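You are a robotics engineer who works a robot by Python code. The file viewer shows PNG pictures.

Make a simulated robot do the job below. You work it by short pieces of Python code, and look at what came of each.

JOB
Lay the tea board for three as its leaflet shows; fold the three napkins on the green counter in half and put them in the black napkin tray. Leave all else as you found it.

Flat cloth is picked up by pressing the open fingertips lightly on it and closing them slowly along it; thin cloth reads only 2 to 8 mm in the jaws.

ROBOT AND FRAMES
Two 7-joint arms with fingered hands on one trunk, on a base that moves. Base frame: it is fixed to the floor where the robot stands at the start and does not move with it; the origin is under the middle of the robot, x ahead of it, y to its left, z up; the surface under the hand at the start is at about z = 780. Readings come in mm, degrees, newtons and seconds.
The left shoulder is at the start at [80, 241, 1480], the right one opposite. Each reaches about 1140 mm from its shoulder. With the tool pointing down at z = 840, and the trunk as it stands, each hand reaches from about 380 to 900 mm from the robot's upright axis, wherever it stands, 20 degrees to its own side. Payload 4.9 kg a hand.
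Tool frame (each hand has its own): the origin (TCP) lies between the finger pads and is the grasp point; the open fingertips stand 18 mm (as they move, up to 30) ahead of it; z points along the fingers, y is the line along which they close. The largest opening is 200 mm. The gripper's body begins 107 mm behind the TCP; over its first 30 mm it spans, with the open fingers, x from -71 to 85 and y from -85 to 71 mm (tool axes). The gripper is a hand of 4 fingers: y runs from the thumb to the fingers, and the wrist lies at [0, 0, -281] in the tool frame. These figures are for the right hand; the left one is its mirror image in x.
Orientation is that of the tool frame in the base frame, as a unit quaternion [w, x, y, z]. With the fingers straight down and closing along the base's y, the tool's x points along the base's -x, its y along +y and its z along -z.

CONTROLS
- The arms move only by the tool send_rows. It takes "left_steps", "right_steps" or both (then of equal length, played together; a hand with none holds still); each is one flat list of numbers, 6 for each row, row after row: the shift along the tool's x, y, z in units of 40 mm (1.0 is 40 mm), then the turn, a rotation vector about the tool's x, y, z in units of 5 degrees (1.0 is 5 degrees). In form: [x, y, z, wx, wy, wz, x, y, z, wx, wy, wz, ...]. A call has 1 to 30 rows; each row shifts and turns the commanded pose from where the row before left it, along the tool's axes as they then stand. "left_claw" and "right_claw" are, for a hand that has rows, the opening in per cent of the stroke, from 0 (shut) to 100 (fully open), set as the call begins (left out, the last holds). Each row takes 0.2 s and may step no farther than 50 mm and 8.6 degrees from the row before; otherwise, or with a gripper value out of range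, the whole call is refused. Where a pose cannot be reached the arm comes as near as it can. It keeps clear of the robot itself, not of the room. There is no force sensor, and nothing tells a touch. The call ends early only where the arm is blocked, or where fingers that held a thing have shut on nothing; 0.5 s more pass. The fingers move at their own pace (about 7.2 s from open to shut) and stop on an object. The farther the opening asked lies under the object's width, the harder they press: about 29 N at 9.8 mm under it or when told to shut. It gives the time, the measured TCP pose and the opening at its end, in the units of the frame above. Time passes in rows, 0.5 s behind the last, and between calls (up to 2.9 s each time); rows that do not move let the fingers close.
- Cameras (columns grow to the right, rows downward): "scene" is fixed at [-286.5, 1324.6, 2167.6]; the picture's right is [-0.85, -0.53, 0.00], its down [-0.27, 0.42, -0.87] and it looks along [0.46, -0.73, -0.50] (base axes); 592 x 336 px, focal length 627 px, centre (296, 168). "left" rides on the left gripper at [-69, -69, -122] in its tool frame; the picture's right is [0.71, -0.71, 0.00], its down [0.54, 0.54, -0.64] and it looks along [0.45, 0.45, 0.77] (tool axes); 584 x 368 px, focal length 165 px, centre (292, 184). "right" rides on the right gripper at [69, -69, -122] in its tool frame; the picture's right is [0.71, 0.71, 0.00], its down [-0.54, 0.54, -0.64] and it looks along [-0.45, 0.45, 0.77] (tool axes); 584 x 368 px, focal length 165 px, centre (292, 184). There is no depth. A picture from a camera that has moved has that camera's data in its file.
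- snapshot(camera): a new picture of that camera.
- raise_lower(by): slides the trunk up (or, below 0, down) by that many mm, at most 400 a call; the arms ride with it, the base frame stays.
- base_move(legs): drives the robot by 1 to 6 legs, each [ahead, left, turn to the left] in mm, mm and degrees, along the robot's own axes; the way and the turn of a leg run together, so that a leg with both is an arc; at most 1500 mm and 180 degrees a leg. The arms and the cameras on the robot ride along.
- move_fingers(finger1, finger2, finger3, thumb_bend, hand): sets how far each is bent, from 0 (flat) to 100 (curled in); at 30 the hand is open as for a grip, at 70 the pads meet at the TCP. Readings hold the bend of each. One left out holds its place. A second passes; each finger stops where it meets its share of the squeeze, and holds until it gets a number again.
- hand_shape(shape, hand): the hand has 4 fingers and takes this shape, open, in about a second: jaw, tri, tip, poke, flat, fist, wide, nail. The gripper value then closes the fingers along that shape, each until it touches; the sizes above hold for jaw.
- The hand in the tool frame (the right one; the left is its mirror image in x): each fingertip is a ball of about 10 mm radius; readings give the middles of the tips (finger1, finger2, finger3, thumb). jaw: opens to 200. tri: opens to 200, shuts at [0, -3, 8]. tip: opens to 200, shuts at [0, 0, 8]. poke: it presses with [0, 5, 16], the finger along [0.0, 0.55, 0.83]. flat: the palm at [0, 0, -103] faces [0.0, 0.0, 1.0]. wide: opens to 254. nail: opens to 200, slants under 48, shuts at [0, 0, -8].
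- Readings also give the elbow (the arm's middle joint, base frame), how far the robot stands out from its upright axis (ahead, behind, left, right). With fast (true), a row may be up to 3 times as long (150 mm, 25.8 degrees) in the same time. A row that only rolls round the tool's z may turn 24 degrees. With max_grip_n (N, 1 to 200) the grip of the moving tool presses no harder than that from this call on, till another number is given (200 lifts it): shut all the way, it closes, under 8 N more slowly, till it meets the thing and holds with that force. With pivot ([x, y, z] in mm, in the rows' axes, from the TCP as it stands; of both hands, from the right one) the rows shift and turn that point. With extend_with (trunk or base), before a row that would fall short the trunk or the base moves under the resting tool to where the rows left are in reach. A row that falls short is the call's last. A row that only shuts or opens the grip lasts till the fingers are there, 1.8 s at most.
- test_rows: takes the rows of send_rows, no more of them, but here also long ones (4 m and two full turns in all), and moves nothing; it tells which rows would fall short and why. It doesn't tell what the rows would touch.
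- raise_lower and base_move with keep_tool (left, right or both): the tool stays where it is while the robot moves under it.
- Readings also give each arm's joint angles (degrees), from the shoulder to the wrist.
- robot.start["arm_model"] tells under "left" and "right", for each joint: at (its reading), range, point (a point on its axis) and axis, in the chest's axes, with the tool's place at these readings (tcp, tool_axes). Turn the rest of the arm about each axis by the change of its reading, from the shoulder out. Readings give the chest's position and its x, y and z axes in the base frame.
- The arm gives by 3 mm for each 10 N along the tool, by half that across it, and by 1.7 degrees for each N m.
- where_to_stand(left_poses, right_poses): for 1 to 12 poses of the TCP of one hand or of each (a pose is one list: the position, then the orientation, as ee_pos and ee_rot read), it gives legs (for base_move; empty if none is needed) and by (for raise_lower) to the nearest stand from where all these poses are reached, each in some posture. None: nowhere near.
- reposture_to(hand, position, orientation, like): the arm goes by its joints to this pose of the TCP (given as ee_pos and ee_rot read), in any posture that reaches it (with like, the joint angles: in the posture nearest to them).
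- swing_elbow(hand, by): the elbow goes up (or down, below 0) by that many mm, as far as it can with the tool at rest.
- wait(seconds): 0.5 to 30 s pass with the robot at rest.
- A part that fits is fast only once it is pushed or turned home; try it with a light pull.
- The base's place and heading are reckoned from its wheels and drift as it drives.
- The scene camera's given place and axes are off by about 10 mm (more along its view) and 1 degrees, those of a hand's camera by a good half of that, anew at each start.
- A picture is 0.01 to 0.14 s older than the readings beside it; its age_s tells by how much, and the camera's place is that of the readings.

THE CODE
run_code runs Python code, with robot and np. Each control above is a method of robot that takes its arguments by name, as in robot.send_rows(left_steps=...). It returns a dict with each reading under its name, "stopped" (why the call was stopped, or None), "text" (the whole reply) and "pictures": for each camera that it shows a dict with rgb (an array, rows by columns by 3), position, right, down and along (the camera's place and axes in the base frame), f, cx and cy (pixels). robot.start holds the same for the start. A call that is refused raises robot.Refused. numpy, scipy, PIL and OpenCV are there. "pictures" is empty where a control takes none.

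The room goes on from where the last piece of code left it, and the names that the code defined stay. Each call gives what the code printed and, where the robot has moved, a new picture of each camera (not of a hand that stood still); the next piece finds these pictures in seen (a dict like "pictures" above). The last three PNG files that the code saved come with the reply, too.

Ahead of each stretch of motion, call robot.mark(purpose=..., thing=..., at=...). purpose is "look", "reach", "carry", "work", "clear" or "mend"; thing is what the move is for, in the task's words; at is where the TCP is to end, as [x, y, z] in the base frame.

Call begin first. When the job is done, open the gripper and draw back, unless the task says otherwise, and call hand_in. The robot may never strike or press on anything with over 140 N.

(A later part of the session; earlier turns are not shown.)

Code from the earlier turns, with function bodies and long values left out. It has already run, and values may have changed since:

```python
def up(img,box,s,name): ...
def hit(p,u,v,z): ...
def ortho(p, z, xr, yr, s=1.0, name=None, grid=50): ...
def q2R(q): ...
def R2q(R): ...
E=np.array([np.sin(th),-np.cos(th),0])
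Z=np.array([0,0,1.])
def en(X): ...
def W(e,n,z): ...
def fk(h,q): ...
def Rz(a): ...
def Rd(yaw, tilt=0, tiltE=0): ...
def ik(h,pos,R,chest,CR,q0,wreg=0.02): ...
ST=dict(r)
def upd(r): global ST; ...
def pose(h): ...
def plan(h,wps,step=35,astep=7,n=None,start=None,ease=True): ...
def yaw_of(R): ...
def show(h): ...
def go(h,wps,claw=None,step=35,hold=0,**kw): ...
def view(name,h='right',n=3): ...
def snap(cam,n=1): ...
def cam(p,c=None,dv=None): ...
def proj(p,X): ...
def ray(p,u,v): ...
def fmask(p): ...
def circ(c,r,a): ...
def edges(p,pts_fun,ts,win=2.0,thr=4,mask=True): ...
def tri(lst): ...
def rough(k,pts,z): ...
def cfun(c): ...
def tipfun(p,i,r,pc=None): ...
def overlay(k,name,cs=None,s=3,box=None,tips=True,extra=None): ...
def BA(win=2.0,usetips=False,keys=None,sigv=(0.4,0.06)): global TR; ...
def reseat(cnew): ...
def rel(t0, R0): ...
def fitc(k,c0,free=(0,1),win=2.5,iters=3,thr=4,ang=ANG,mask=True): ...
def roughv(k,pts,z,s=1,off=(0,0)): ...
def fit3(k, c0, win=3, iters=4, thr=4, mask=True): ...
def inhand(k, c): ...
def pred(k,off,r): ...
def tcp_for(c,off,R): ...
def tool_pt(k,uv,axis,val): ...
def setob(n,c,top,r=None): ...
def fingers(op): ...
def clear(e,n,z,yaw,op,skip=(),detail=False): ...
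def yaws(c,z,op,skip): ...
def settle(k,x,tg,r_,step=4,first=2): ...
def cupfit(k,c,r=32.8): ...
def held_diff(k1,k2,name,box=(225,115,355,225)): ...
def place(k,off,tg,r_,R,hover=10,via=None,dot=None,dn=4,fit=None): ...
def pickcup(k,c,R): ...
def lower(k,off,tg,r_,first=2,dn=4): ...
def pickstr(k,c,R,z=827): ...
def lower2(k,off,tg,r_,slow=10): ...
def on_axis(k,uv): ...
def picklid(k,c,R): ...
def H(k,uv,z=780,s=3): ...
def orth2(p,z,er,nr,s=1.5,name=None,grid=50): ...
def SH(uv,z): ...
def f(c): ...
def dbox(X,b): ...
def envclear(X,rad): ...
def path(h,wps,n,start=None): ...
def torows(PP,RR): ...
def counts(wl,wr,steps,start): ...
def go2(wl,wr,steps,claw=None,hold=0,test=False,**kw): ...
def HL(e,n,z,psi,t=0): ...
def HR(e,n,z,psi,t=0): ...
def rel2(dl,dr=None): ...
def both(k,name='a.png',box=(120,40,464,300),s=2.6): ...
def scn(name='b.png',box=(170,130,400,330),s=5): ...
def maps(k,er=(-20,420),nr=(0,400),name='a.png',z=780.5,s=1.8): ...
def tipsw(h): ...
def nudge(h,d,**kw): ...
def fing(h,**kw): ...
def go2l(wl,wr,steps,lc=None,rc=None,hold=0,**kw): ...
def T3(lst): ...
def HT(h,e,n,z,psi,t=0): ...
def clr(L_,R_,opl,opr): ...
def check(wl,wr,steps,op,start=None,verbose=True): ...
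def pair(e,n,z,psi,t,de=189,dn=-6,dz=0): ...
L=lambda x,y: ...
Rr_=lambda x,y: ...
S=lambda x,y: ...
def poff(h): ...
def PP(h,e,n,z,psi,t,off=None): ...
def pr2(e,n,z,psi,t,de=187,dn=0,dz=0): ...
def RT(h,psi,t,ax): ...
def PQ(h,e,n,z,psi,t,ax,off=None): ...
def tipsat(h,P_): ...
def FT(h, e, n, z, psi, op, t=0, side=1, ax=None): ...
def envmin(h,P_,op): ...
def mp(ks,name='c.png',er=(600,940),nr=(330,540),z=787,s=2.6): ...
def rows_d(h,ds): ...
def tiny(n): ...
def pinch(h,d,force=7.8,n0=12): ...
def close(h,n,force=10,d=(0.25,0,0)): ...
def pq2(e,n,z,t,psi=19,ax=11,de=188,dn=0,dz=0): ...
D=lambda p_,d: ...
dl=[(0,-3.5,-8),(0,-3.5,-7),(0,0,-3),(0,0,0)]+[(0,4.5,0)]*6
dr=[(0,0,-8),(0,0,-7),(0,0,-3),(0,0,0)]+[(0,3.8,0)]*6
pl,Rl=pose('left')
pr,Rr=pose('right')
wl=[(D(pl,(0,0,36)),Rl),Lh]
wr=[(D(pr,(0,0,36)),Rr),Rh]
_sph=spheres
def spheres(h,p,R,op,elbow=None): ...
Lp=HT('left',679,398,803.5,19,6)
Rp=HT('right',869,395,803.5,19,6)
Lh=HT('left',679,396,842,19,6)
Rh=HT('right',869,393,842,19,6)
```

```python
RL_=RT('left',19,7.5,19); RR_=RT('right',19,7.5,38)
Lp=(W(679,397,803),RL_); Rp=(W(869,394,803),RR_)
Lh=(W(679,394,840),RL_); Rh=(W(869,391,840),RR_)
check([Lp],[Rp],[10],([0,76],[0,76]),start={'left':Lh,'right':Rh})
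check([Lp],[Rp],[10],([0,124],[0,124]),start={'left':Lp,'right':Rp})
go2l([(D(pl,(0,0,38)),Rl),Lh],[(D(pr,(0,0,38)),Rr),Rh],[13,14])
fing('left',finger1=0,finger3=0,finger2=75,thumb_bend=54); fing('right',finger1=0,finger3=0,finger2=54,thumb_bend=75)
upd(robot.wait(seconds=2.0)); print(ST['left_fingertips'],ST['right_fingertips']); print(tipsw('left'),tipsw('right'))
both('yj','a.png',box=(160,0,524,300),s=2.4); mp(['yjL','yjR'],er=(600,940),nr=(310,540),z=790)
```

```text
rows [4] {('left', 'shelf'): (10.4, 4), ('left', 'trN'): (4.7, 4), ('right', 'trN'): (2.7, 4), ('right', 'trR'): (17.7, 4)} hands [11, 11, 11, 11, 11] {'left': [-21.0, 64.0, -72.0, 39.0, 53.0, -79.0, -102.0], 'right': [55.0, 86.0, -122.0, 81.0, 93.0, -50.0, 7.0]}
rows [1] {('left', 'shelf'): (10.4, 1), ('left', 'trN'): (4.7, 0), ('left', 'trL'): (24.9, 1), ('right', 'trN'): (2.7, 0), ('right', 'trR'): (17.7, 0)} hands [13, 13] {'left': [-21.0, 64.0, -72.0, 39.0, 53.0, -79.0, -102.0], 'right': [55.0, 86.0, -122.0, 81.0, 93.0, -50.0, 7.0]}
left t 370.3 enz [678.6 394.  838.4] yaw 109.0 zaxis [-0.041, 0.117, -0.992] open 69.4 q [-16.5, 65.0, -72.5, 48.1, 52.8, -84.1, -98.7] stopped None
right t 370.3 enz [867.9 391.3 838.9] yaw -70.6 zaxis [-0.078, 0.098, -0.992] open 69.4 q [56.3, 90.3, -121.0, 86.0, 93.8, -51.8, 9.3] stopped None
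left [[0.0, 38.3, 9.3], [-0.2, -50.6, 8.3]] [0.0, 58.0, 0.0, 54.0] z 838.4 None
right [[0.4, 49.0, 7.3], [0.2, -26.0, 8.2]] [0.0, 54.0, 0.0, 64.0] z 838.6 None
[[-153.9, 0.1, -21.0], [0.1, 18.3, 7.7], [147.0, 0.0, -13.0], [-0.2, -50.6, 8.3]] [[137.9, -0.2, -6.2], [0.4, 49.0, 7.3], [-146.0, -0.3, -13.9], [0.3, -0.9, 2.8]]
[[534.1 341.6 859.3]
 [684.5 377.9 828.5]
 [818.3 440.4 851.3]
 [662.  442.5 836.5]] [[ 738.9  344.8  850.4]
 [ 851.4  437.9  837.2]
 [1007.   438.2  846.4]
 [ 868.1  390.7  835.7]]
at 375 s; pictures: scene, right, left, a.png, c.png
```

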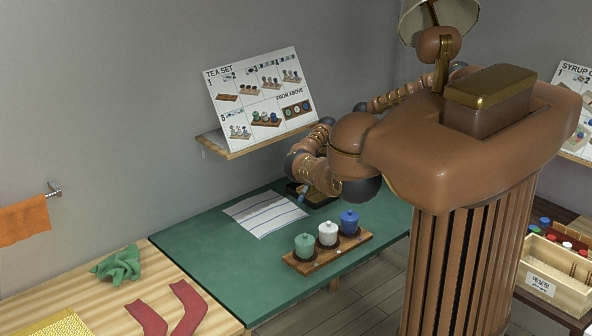

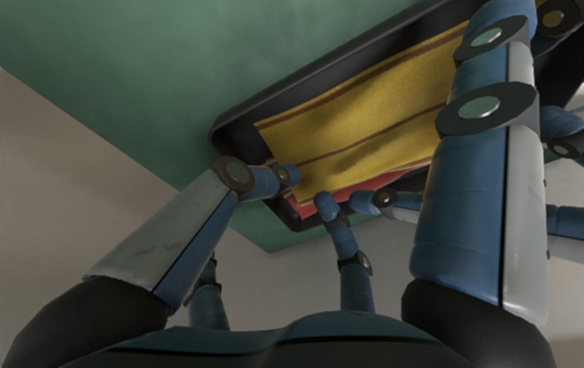

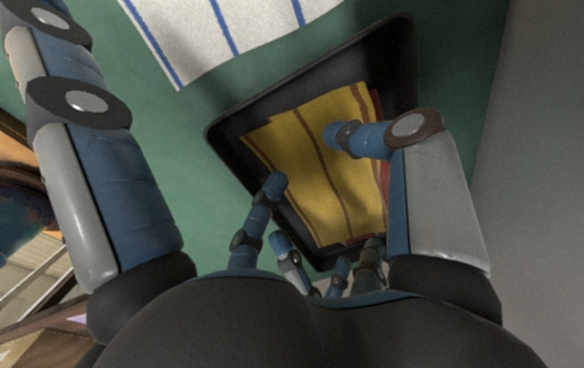

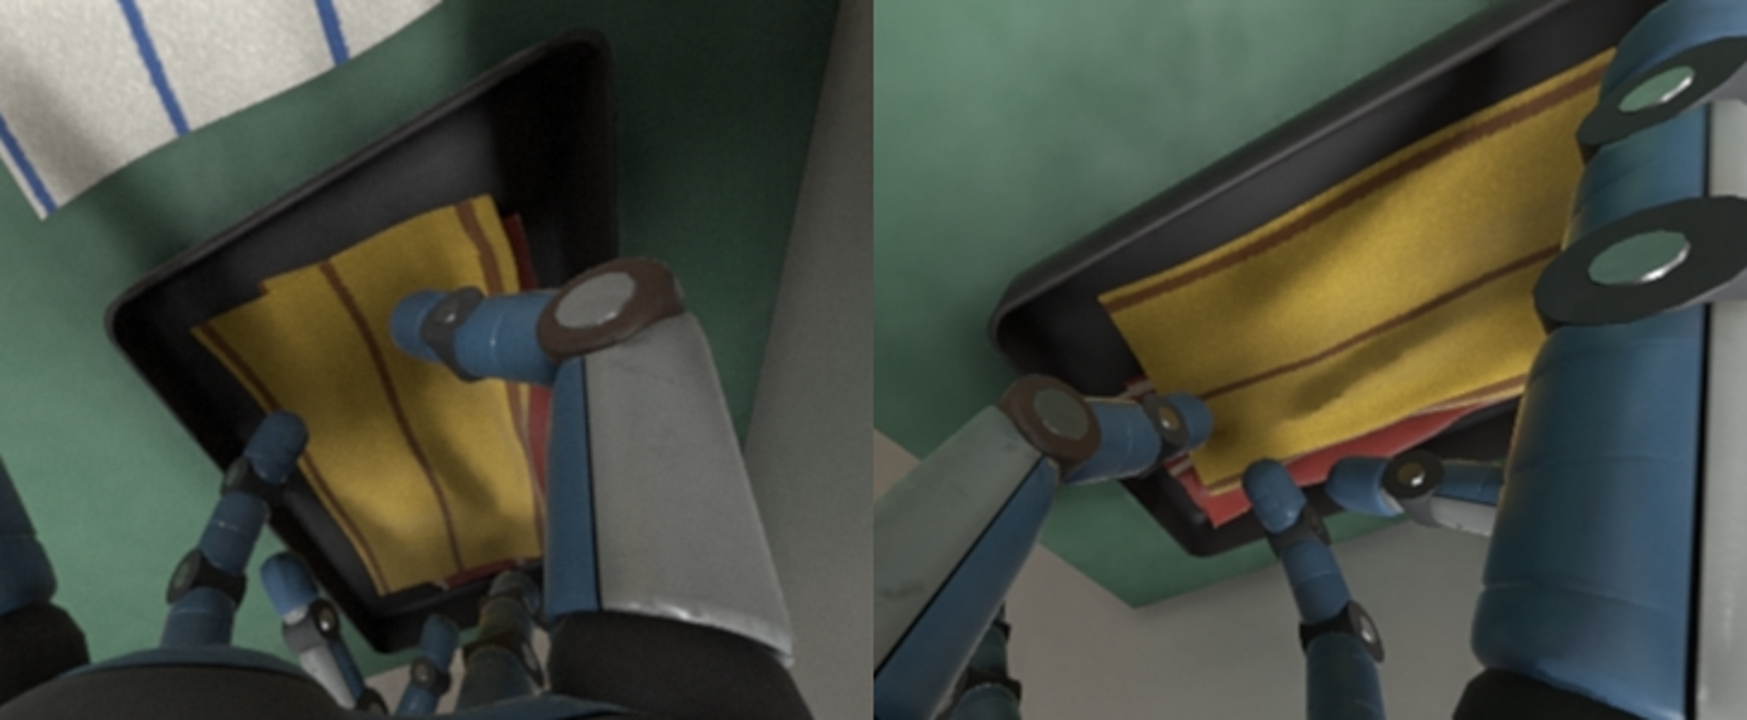

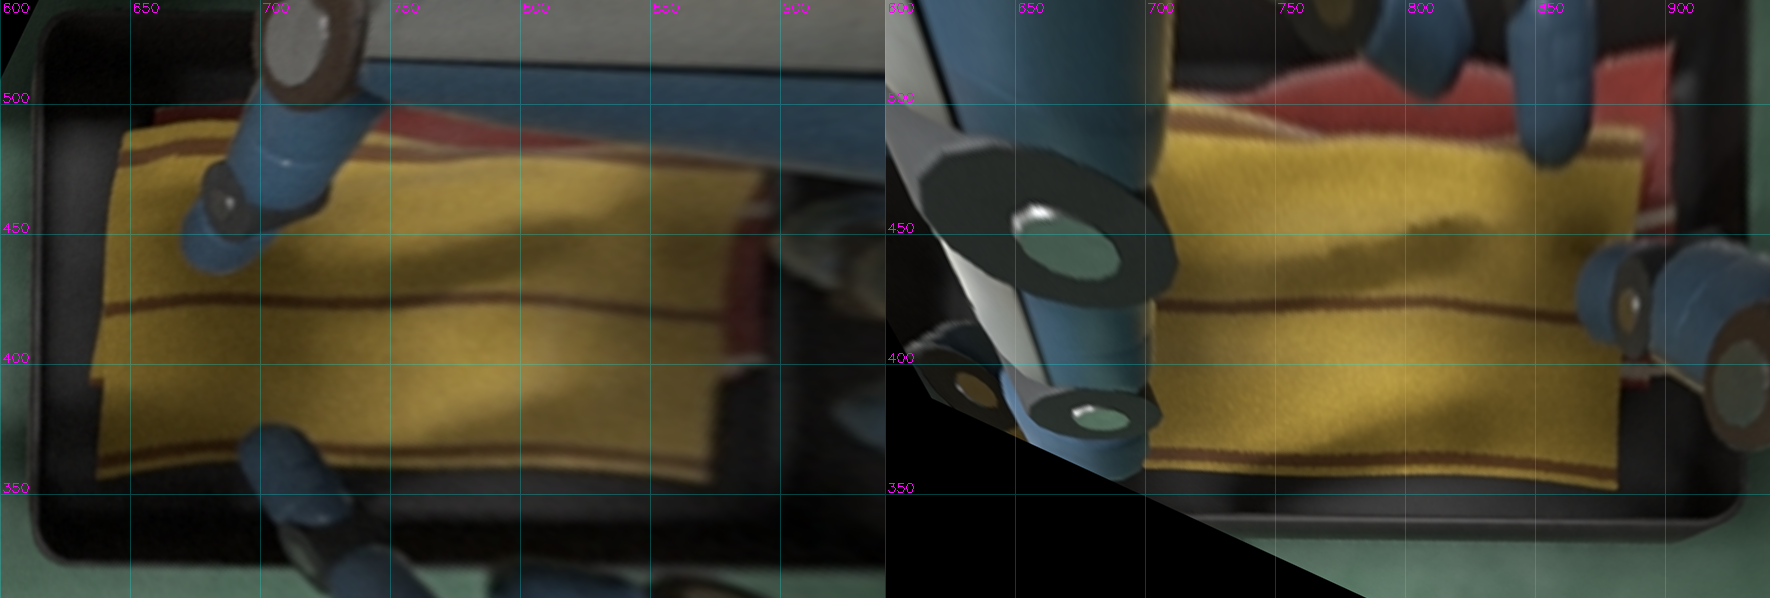

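```python
pl,Rl=pose('left'); pr,Rr=pose('right')
wl=[HL(600,345,865,19,3),HL(470,340,870,5),HL(362,345,850,-19)]
wr=[HT('right',860,385,850,19,6),HT('right',810,368,850,12,4),HT('right',760,356,840,0,3)]
stp=[22,28,28]
check(wl,wr,stp,(50,[0,76]))
rl=torows(*path('left',wl,[4,5,4])); rr=torows(*path('right',wr,[4,5,4]))
```

```text
rows [5, 5, 4] {('left', 'shelf'): (9.8, 0), ('left', 'trN'): (14.2, 1), ('right', 'trN'): (12.2, 14)} hands [9, 25, 25, 25, 24, 23, 22, 21, 23, 29, 39, 48, 64, 85, 109] {'left': [31.0, 59.0, -86.0, 92.0, 59.0, -94.0, -140.0], 'right': [48.0, 93.0, -123.0, 95.0, 87.0, -54.0, 48.0]}
at 375 s; pictures: none, as the robot has not moved
```

```python
robot.mark(purpose='mend',thing='yellow napkin',at=[float(x) for x in W(760,394,803)])
go2l(wl,wr,stp,lc=10)
r=upd(robot.hand_shape(shape='jaw',hand='right')); print(ST['right_fingertips'],ST['right_bend'],ST['stopped'])
fing('right',finger2=54,thumb_bend=3); upd(robot.wait(seconds=2.0)); print(ST['right_fingertips'],ST['right_bend']); print(tipsw('right'))
both('yk','a.png',box=(100,0,584,368),s=1.8); mp(['ykL','ykR'],er=(600,940),nr=(310,540),z=790)
```

```text
left t 378.2 enz [361.9 344.7 850.1] yaw 70.7 zaxis [0.001, -0.004, -1.0] open 20.3 q [31.1, 59.1, -86.1, 92.7, 59.2, -94.5, -140.3] stopped None
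right t 378.2 enz [759.3 356.4 841. ] yaw -90.1 zaxis [-0.004, 0.055, -0.998] open 125.2 q [48.7, 93.3, -123.2, 96.6, 86.7, -54.3, 48.9] stopped None
[[110.1, -0.1, 8.2], [-0.4, 109.3, 9.5], [-110.0, 0.1, 7.7], [0.1, -108.2, 9.0]] [30.0, 30.0, 30.0, 32.0] None
right [[0.2, 90.2, 11.8], [-0.3, -140.8, -11.7]] [30.0, 38.0, 30.0, 9.0] z 840.6 None
[[110.1, -0.1, 8.2], [-0.6, 55.3, 11.4], [-110.0, 0.1, 7.7], [-0.2, -142.1, -12.7]] [30.0, 51.0, 30.0, 8.0]
[[649.4 356.3 832.9]
 [760.  412.  832.2]
 [869.5 356.8 832.4]
 [760.  213.6 845.7]]
at 382 s; pictures: scene, right, left, a.png, c.png
```

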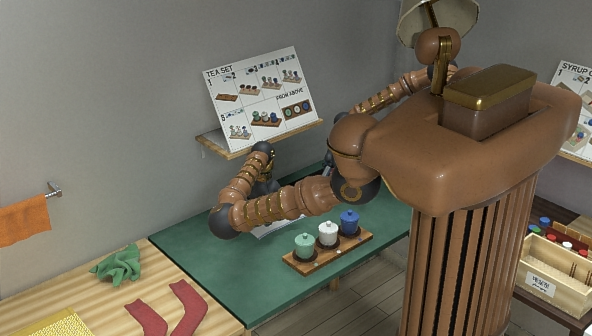

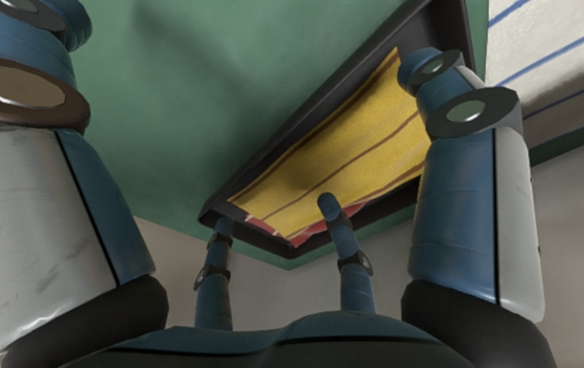

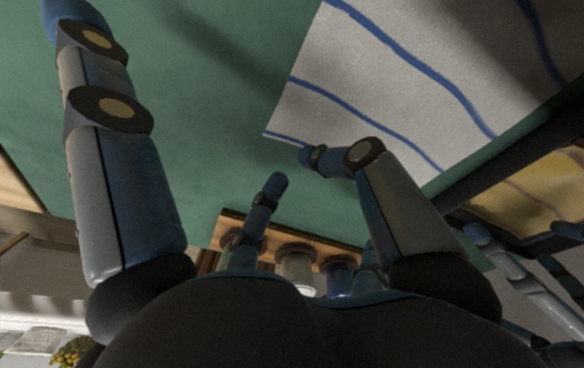

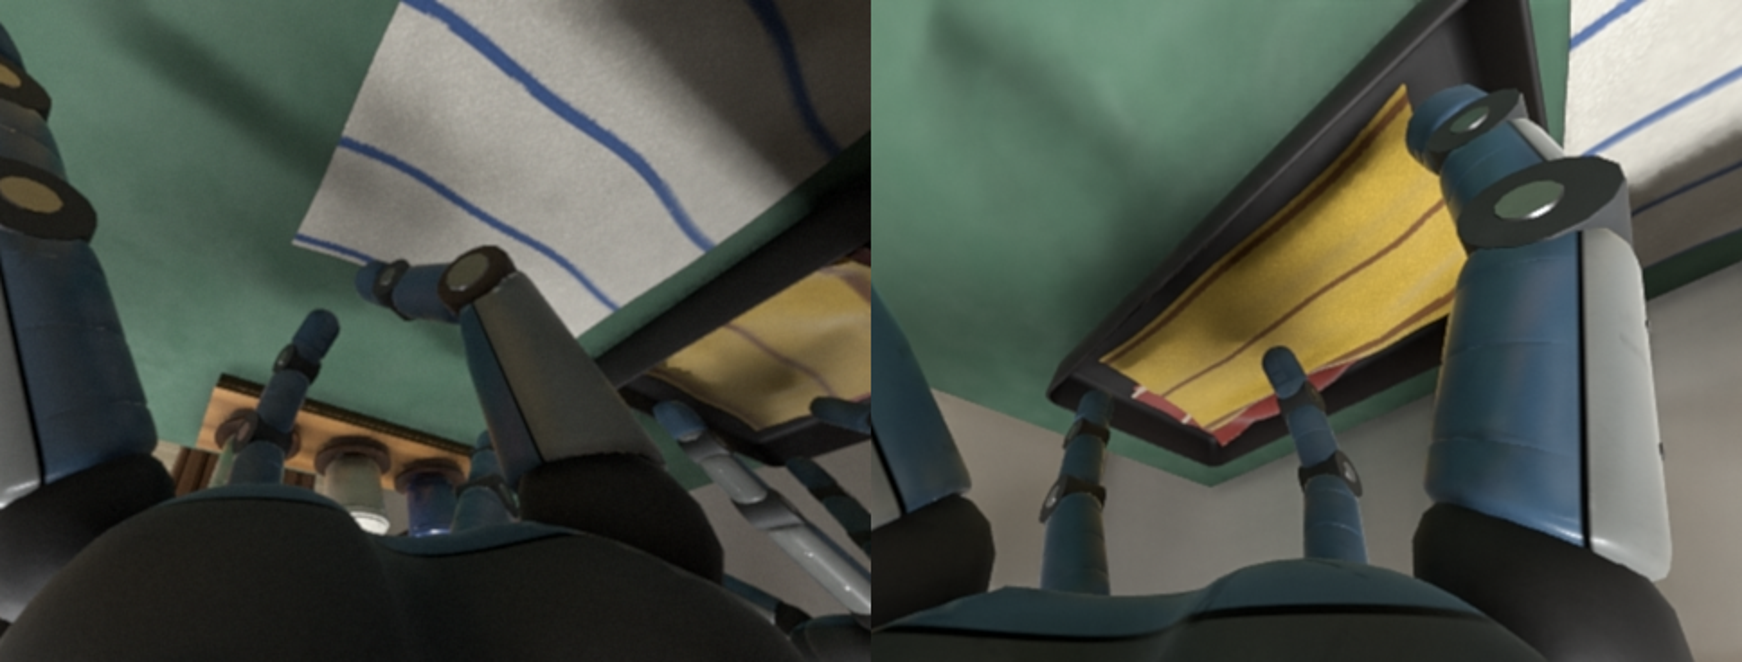

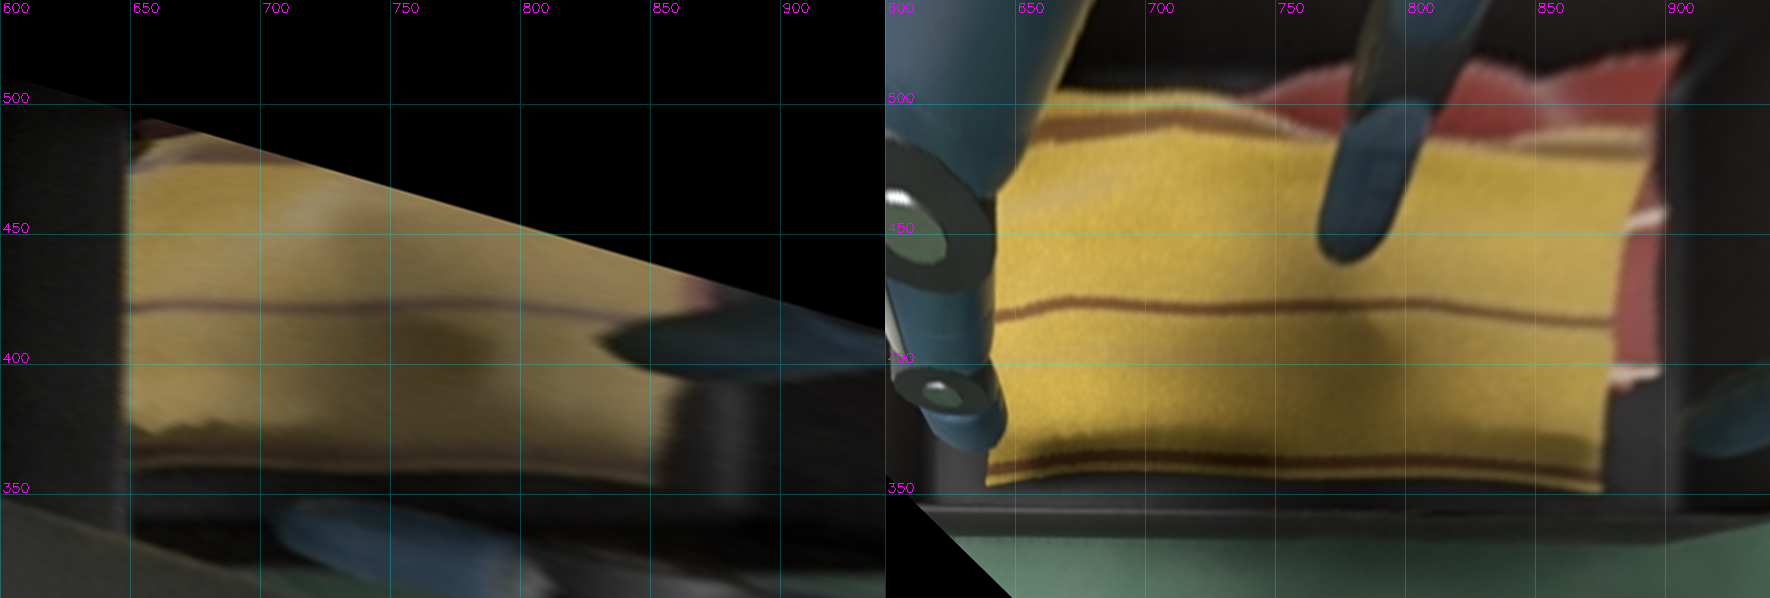

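```python
fing('right',finger1=33,finger3=33); print(ST['right_fingertips'])
t=np.array(ST['right_fingertips']); off=(t[0]+t[2])/2
def PU(n,z,tl,e=759.5): 
    R=RT('right',-0.8,tl,-0.8); return (W(e,n,z)-R@off,R)
for P_ in (PU(362,795.3,10),): print(tipsat('right',P_))
```

```text
right [[-0.3, 50.6, 8.4], [-0.2, -142.1, -12.7]] [32.0, 54.0, 30.0, 8.0] z 840.6 None
[[106.1, 0.4, 7.8], [-0.3, 50.6, 8.4], [-110.0, 0.1, 7.7], [-0.2, -142.1, -12.7]]
[[651.5 363.7 795.3]
 [758.5 411.7 803.4]
 [867.5 360.3 795.3]
 [755.7 218.3 790.7]]
at 384 s; pictures: scene
```

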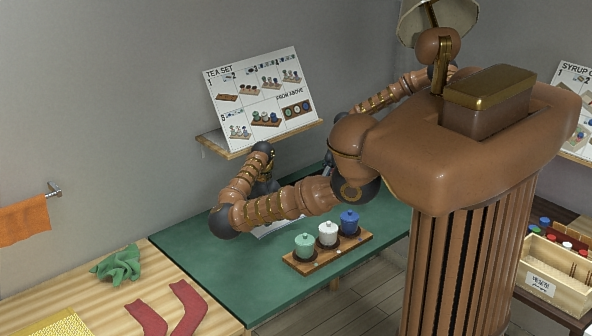

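```python
ws=[PU(362,822,9.3),PU(362,803,9.3),PU(362,793.8,9.3)]
r=upd(robot.send_rows(right_steps=torows(*path('right',ws,[2,2,2])))); show('right'); print(tipsw('right'))
view('ylR')
r=upd(robot.send_rows(right_steps=rows_d('right',[(0,4,0)]*8))); show('right'); print(tipsw('right'))
both('ym','a.png',box=(100,0,584,368),s=1.8); mp(['ylR','ymR'],er=(600,940),nr=(310,540),z=790)
```

```text
right t 385.3 enz [757.3 360.7 802.1] yaw -90.9 zaxis [0.001, 0.16, -0.987] open 161.1 q [48.9, 90.5, -126.4, 97.8, 75.2, -48.5, 57.7] stopped None
[[654.2 363.7 794.2]
 [758.5 412.  801.9]
 [867.3 360.2 794.3]
 [755.2 218.4 792. ]]
right t 387.2 enz [757.8 392.2 802.1] yaw -91.0 zaxis [0.001, 0.157, -0.988] open 161.1 q [46.5, 89.5, -125.3, 91.9, 78.9, -48.8, 53.1] stopped None
[[654.8 395.3 794.2]
 [759.  443.5 801.7]
 [867.8 391.6 794.4]
 [755.5 249.9 792.4]]
at 387 s; pictures: scene, right, a.png, c.png
```

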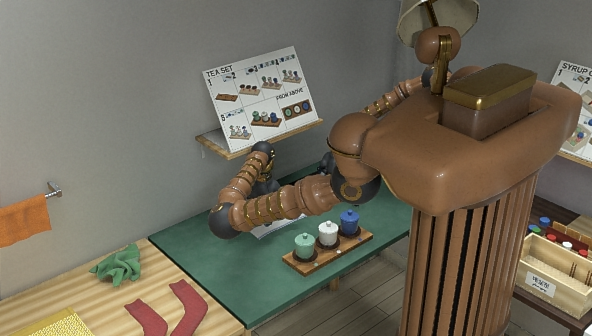

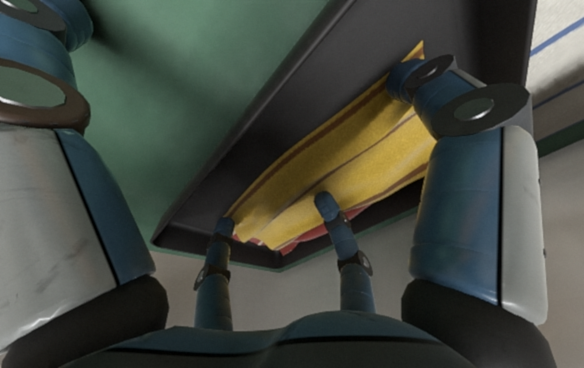

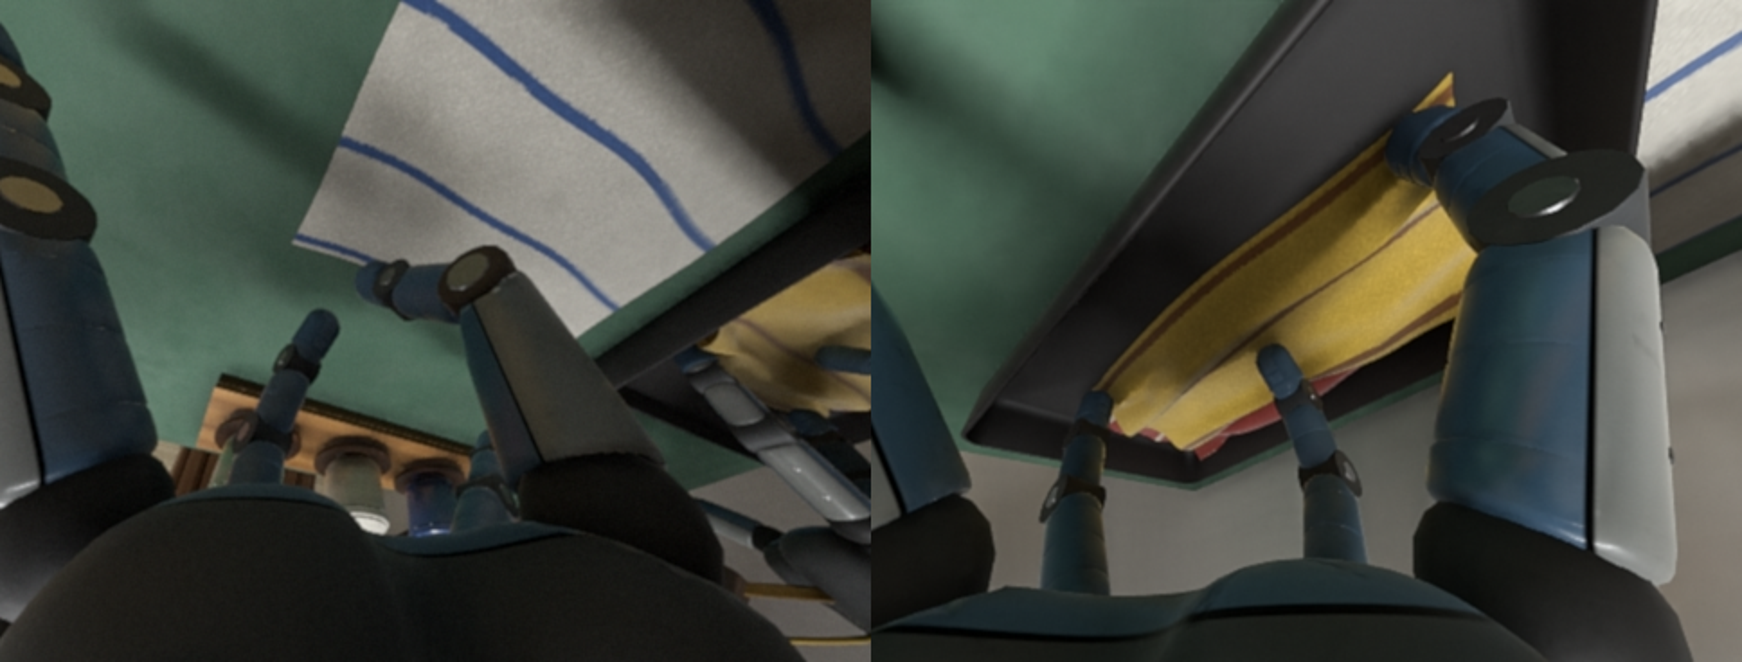

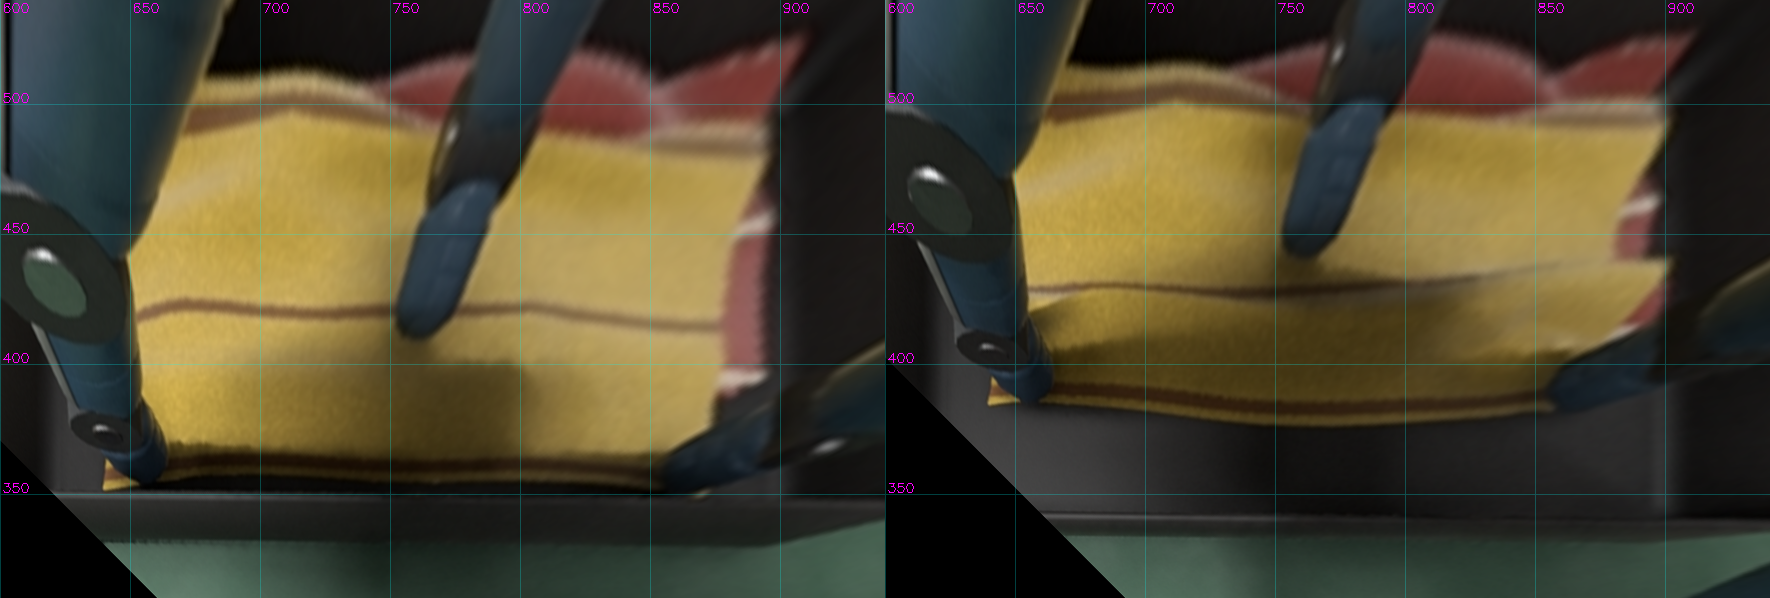

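```python
def tilt_rows(h,dt,n=1,dz=0):
    p0,R0=pose(h); w=R0.T@E*dt/5/n; v=R0.T@(Z*dz)/40/n
    return [float(x) for x in (list(v)+list(w))*n]
r=upd(robot.send_rows(right_steps=tilt_rows('right',-2.3,2,-0.6),pivot=[0,0,8])); show('right'); print(tipsw('right'))
fing('right',finger2=47); upd(robot.wait(seconds=0.6)); print(tipsw('right'))
both('yn','a.png',box=(100,0,584,368),s=1.8); mp(['ymR','ynR'],er=(600,940),nr=(310,540),z=790)
```

```text
right t 388.0 enz [757.3 392.7 801.9] yaw -90.9 zaxis [-0.001, 0.118, -0.993] open 161.1 q [45.8, 89.1, -124.7, 90.0, 82.2, -50.5, 50.0] stopped None
[[654.2 395.3 794. ]
 [758.4 443.9 799.5]
 [867.3 392.  794. ]
 [755.2 250.1 797.7]]
right [[-0.7, 65.1, 8.4], [-0.2, -142.1, -12.7]] [33.0, 48.0, 30.0, 8.0] z 802.0 None
[[654.2 395.2 793.9]
 [758.6 460.1 801.8]
 [867.3 391.9 794.1]
 [755.2 250.  797.5]]
at 390 s; pictures: scene, a.png, c.png
```

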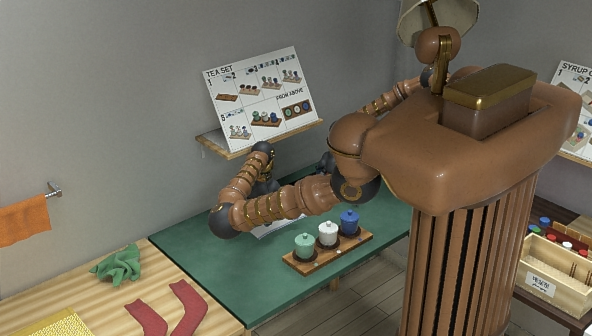

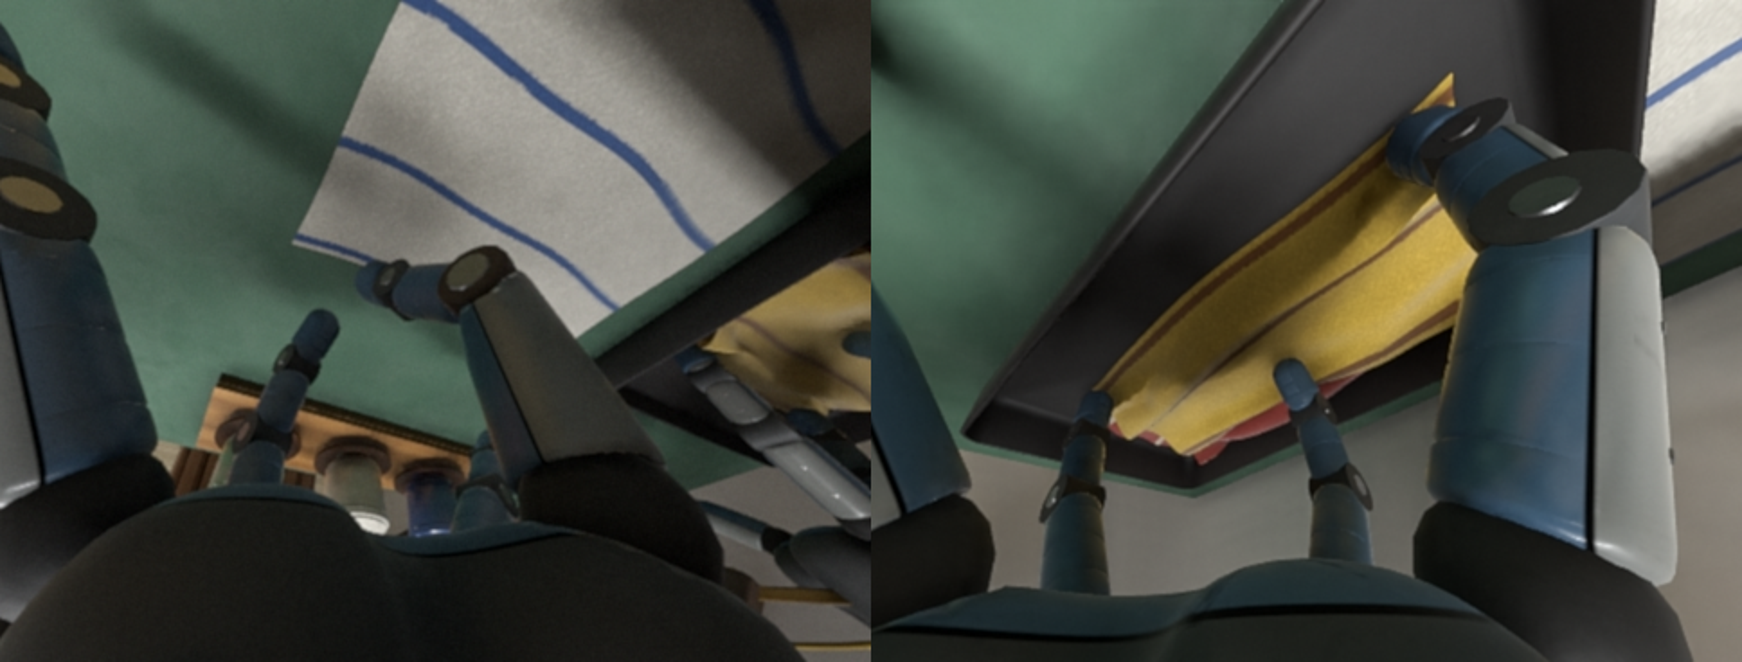

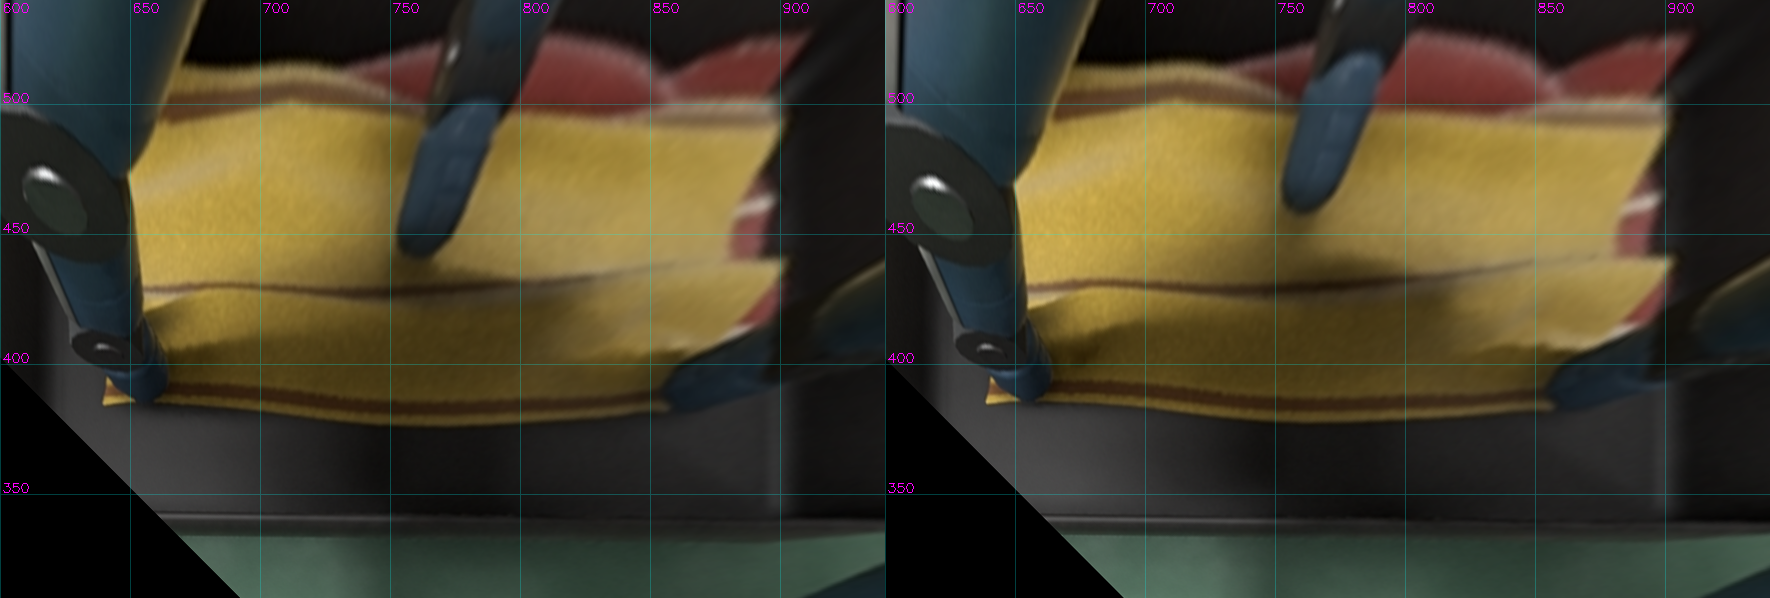

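```python
pl,Rl=pose('left'); pr,Rr=pose('right')
r=upd(robot.send_rows(right_steps=rows_d('right',[(0,-6,0),(0,-8,0),(0,-8,0),(0,-5,0),(0,0,10),(0,0,14),(0,0,14)]),left_steps=rows_d('left',[(6,1,1)]*7),max_grip_n=25)); show('right'); show('left')
fing('left',finger1=0,finger2=0,finger3=70,thumb_bend=60); fing('right',finger1=70,finger2=60,finger3=0,thumb_bend=0)
upd(robot.wait(seconds=1.5)); print(ST['left_fingertips'],ST['right_fingertips'])
view('yoR'); mp(['ykR','yoR'],er=(600,940),nr=(310,540),z=790)
```

```text
right t 391.7 enz [757.5 365.7 839. ] yaw -90.9 zaxis [0.002, 0.121, -0.993] open 161.1 q [48.7, 93.7, -124.2, 98.0, 82.0, -51.3, 53.9] stopped None
left t 391.7 enz [403.8 351.9 856.8] yaw 70.9 zaxis [-0.002, -0.004, -1.0] open 20.3 q [25.2, 59.9, -84.1, 89.1, 59.7, -94.6, -138.3] stopped None
left [[-0.2, 62.3, 16.9], [-0.2, -34.8, 7.7]] [0.0, 48.0, 31.0, 60.0] z 857.0 None
right [[-0.6, 34.4, 7.7], [-0.2, -142.1, -12.7]] [45.0, 60.0, 3.0, 8.0] z 838.9 None
[[-152.4, 0.5, -21.4], [0.5, 139.8, -10.1], [8.8, -0.3, 7.6], [-0.6, -33.7, 7.6]] [[18.6, -0.4, 12.3], [-0.6, 34.4, 7.7], [-140.0, -0.4, -10.0], [-0.2, -142.1, -12.7]]
at 396 s; pictures: scene, right, left, c.png
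```

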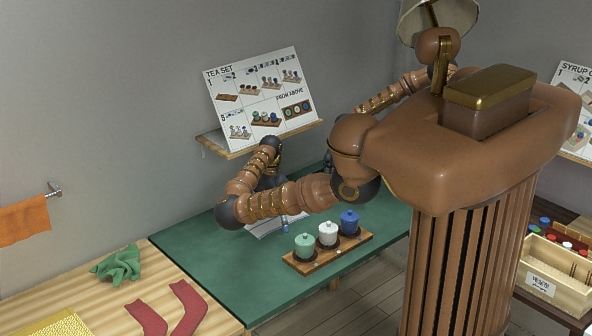

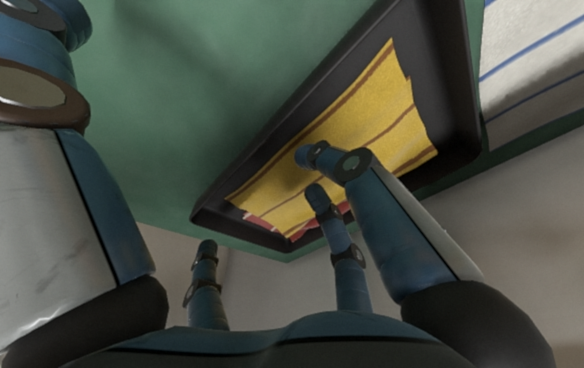

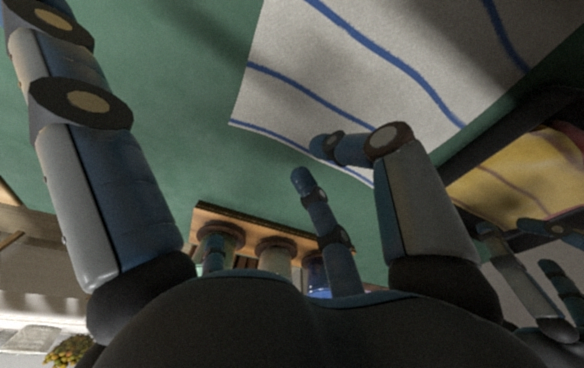

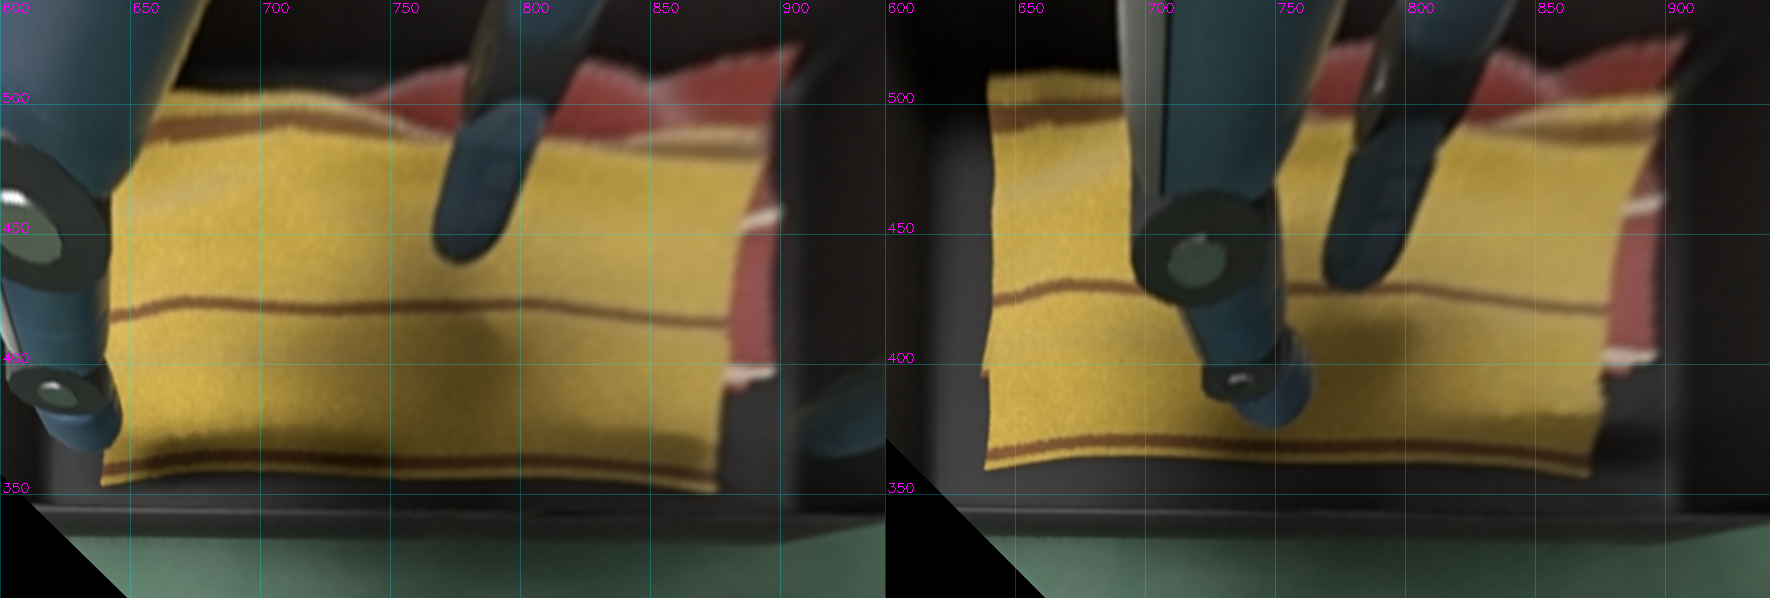

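```python
def PF(h,idx,e,n,z,psi,t):
    R=RT(h,psi,t,psi); return (W(e,n,z)-R@np.array(ST[h+'_fingertips'][idx]),R)
wl=[PF('left',2,540,356,850,-12,4),PF('left',2,655,367,835,-7,8),PF('left',2,655,367,812,-7,9)]
wr=[PF('right',0,820,366,840,3,8),PF('right',0,861,364,835,9,9),PF('right',0,861,364,812,9,9)]
for h,w in(('left',wl[-1]),('right',wr[-1])): print(np.round(tipsat(h,w)))
print(go2(wl,wr,[28,24,10],test=True)[:100])
go2l(wl,wr,[28,24,10]); print(ST['left_fingertips'],ST['right_fingertips']); print(tipsw('left'),tipsw('right'))
both('yp','a.png',box=(100,0,584,368),s=1.8); mp(['ypL','ypR'],er=(600,940),nr=(310,540),z=788)
```

```text
[[494. 381. 841.]
 [630. 228. 808.]
 [655. 367. 812.]
 [650. 401. 817.]]
[[ 861.  364.  812.]
 [ 875.  400.  822.]
 [1018.  385.  834.]
 [ 902.  225.  815.]]
every row is in reach
left fingertips at the last pose, as now bent (base frame): [[835.0, -399.0, 8
left t 398.8 enz [646.6 367.3 819.3] yaw 83.0 zaxis [0.017, 0.163, -0.987] open 145.1 q [-5.5, 61.1, -79.1, 65.9, 50.8, -82.8, -117.2] stopped None
right t 398.8 enz [880.5 365.2 824.2] yaw -81.0 zaxis [-0.026, 0.153, -0.988] open 128.7 q [58.4, 92.6, -125.6, 92.7, 85.9, -46.1, 27.8] stopped None
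[[-152.4, 0.5, -21.4], [0.5, 139.8, -10.1], [8.8, -0.8, 8.3], [-0.2, -35.0, 8.7]] [[10.1, -0.7, 7.5], [-0.6, 34.4, 7.7], [-140.0, -0.4, -10.0], [-0.2, -142.1, -12.7]]
[[494.9 381.8 840.7]
 [630.1 228.7 806.4]
 [655.6 368.4 811.2]
 [650.8 403.  816.4]] [[ 870.4  364.   816.7]
 [ 875.5  400.   821.9]
 [1019.1  385.2  833.8]
 [ 903.   224.6  814.7]]
at 399 s; pictures: scene, right, left, a.png, c.png
```

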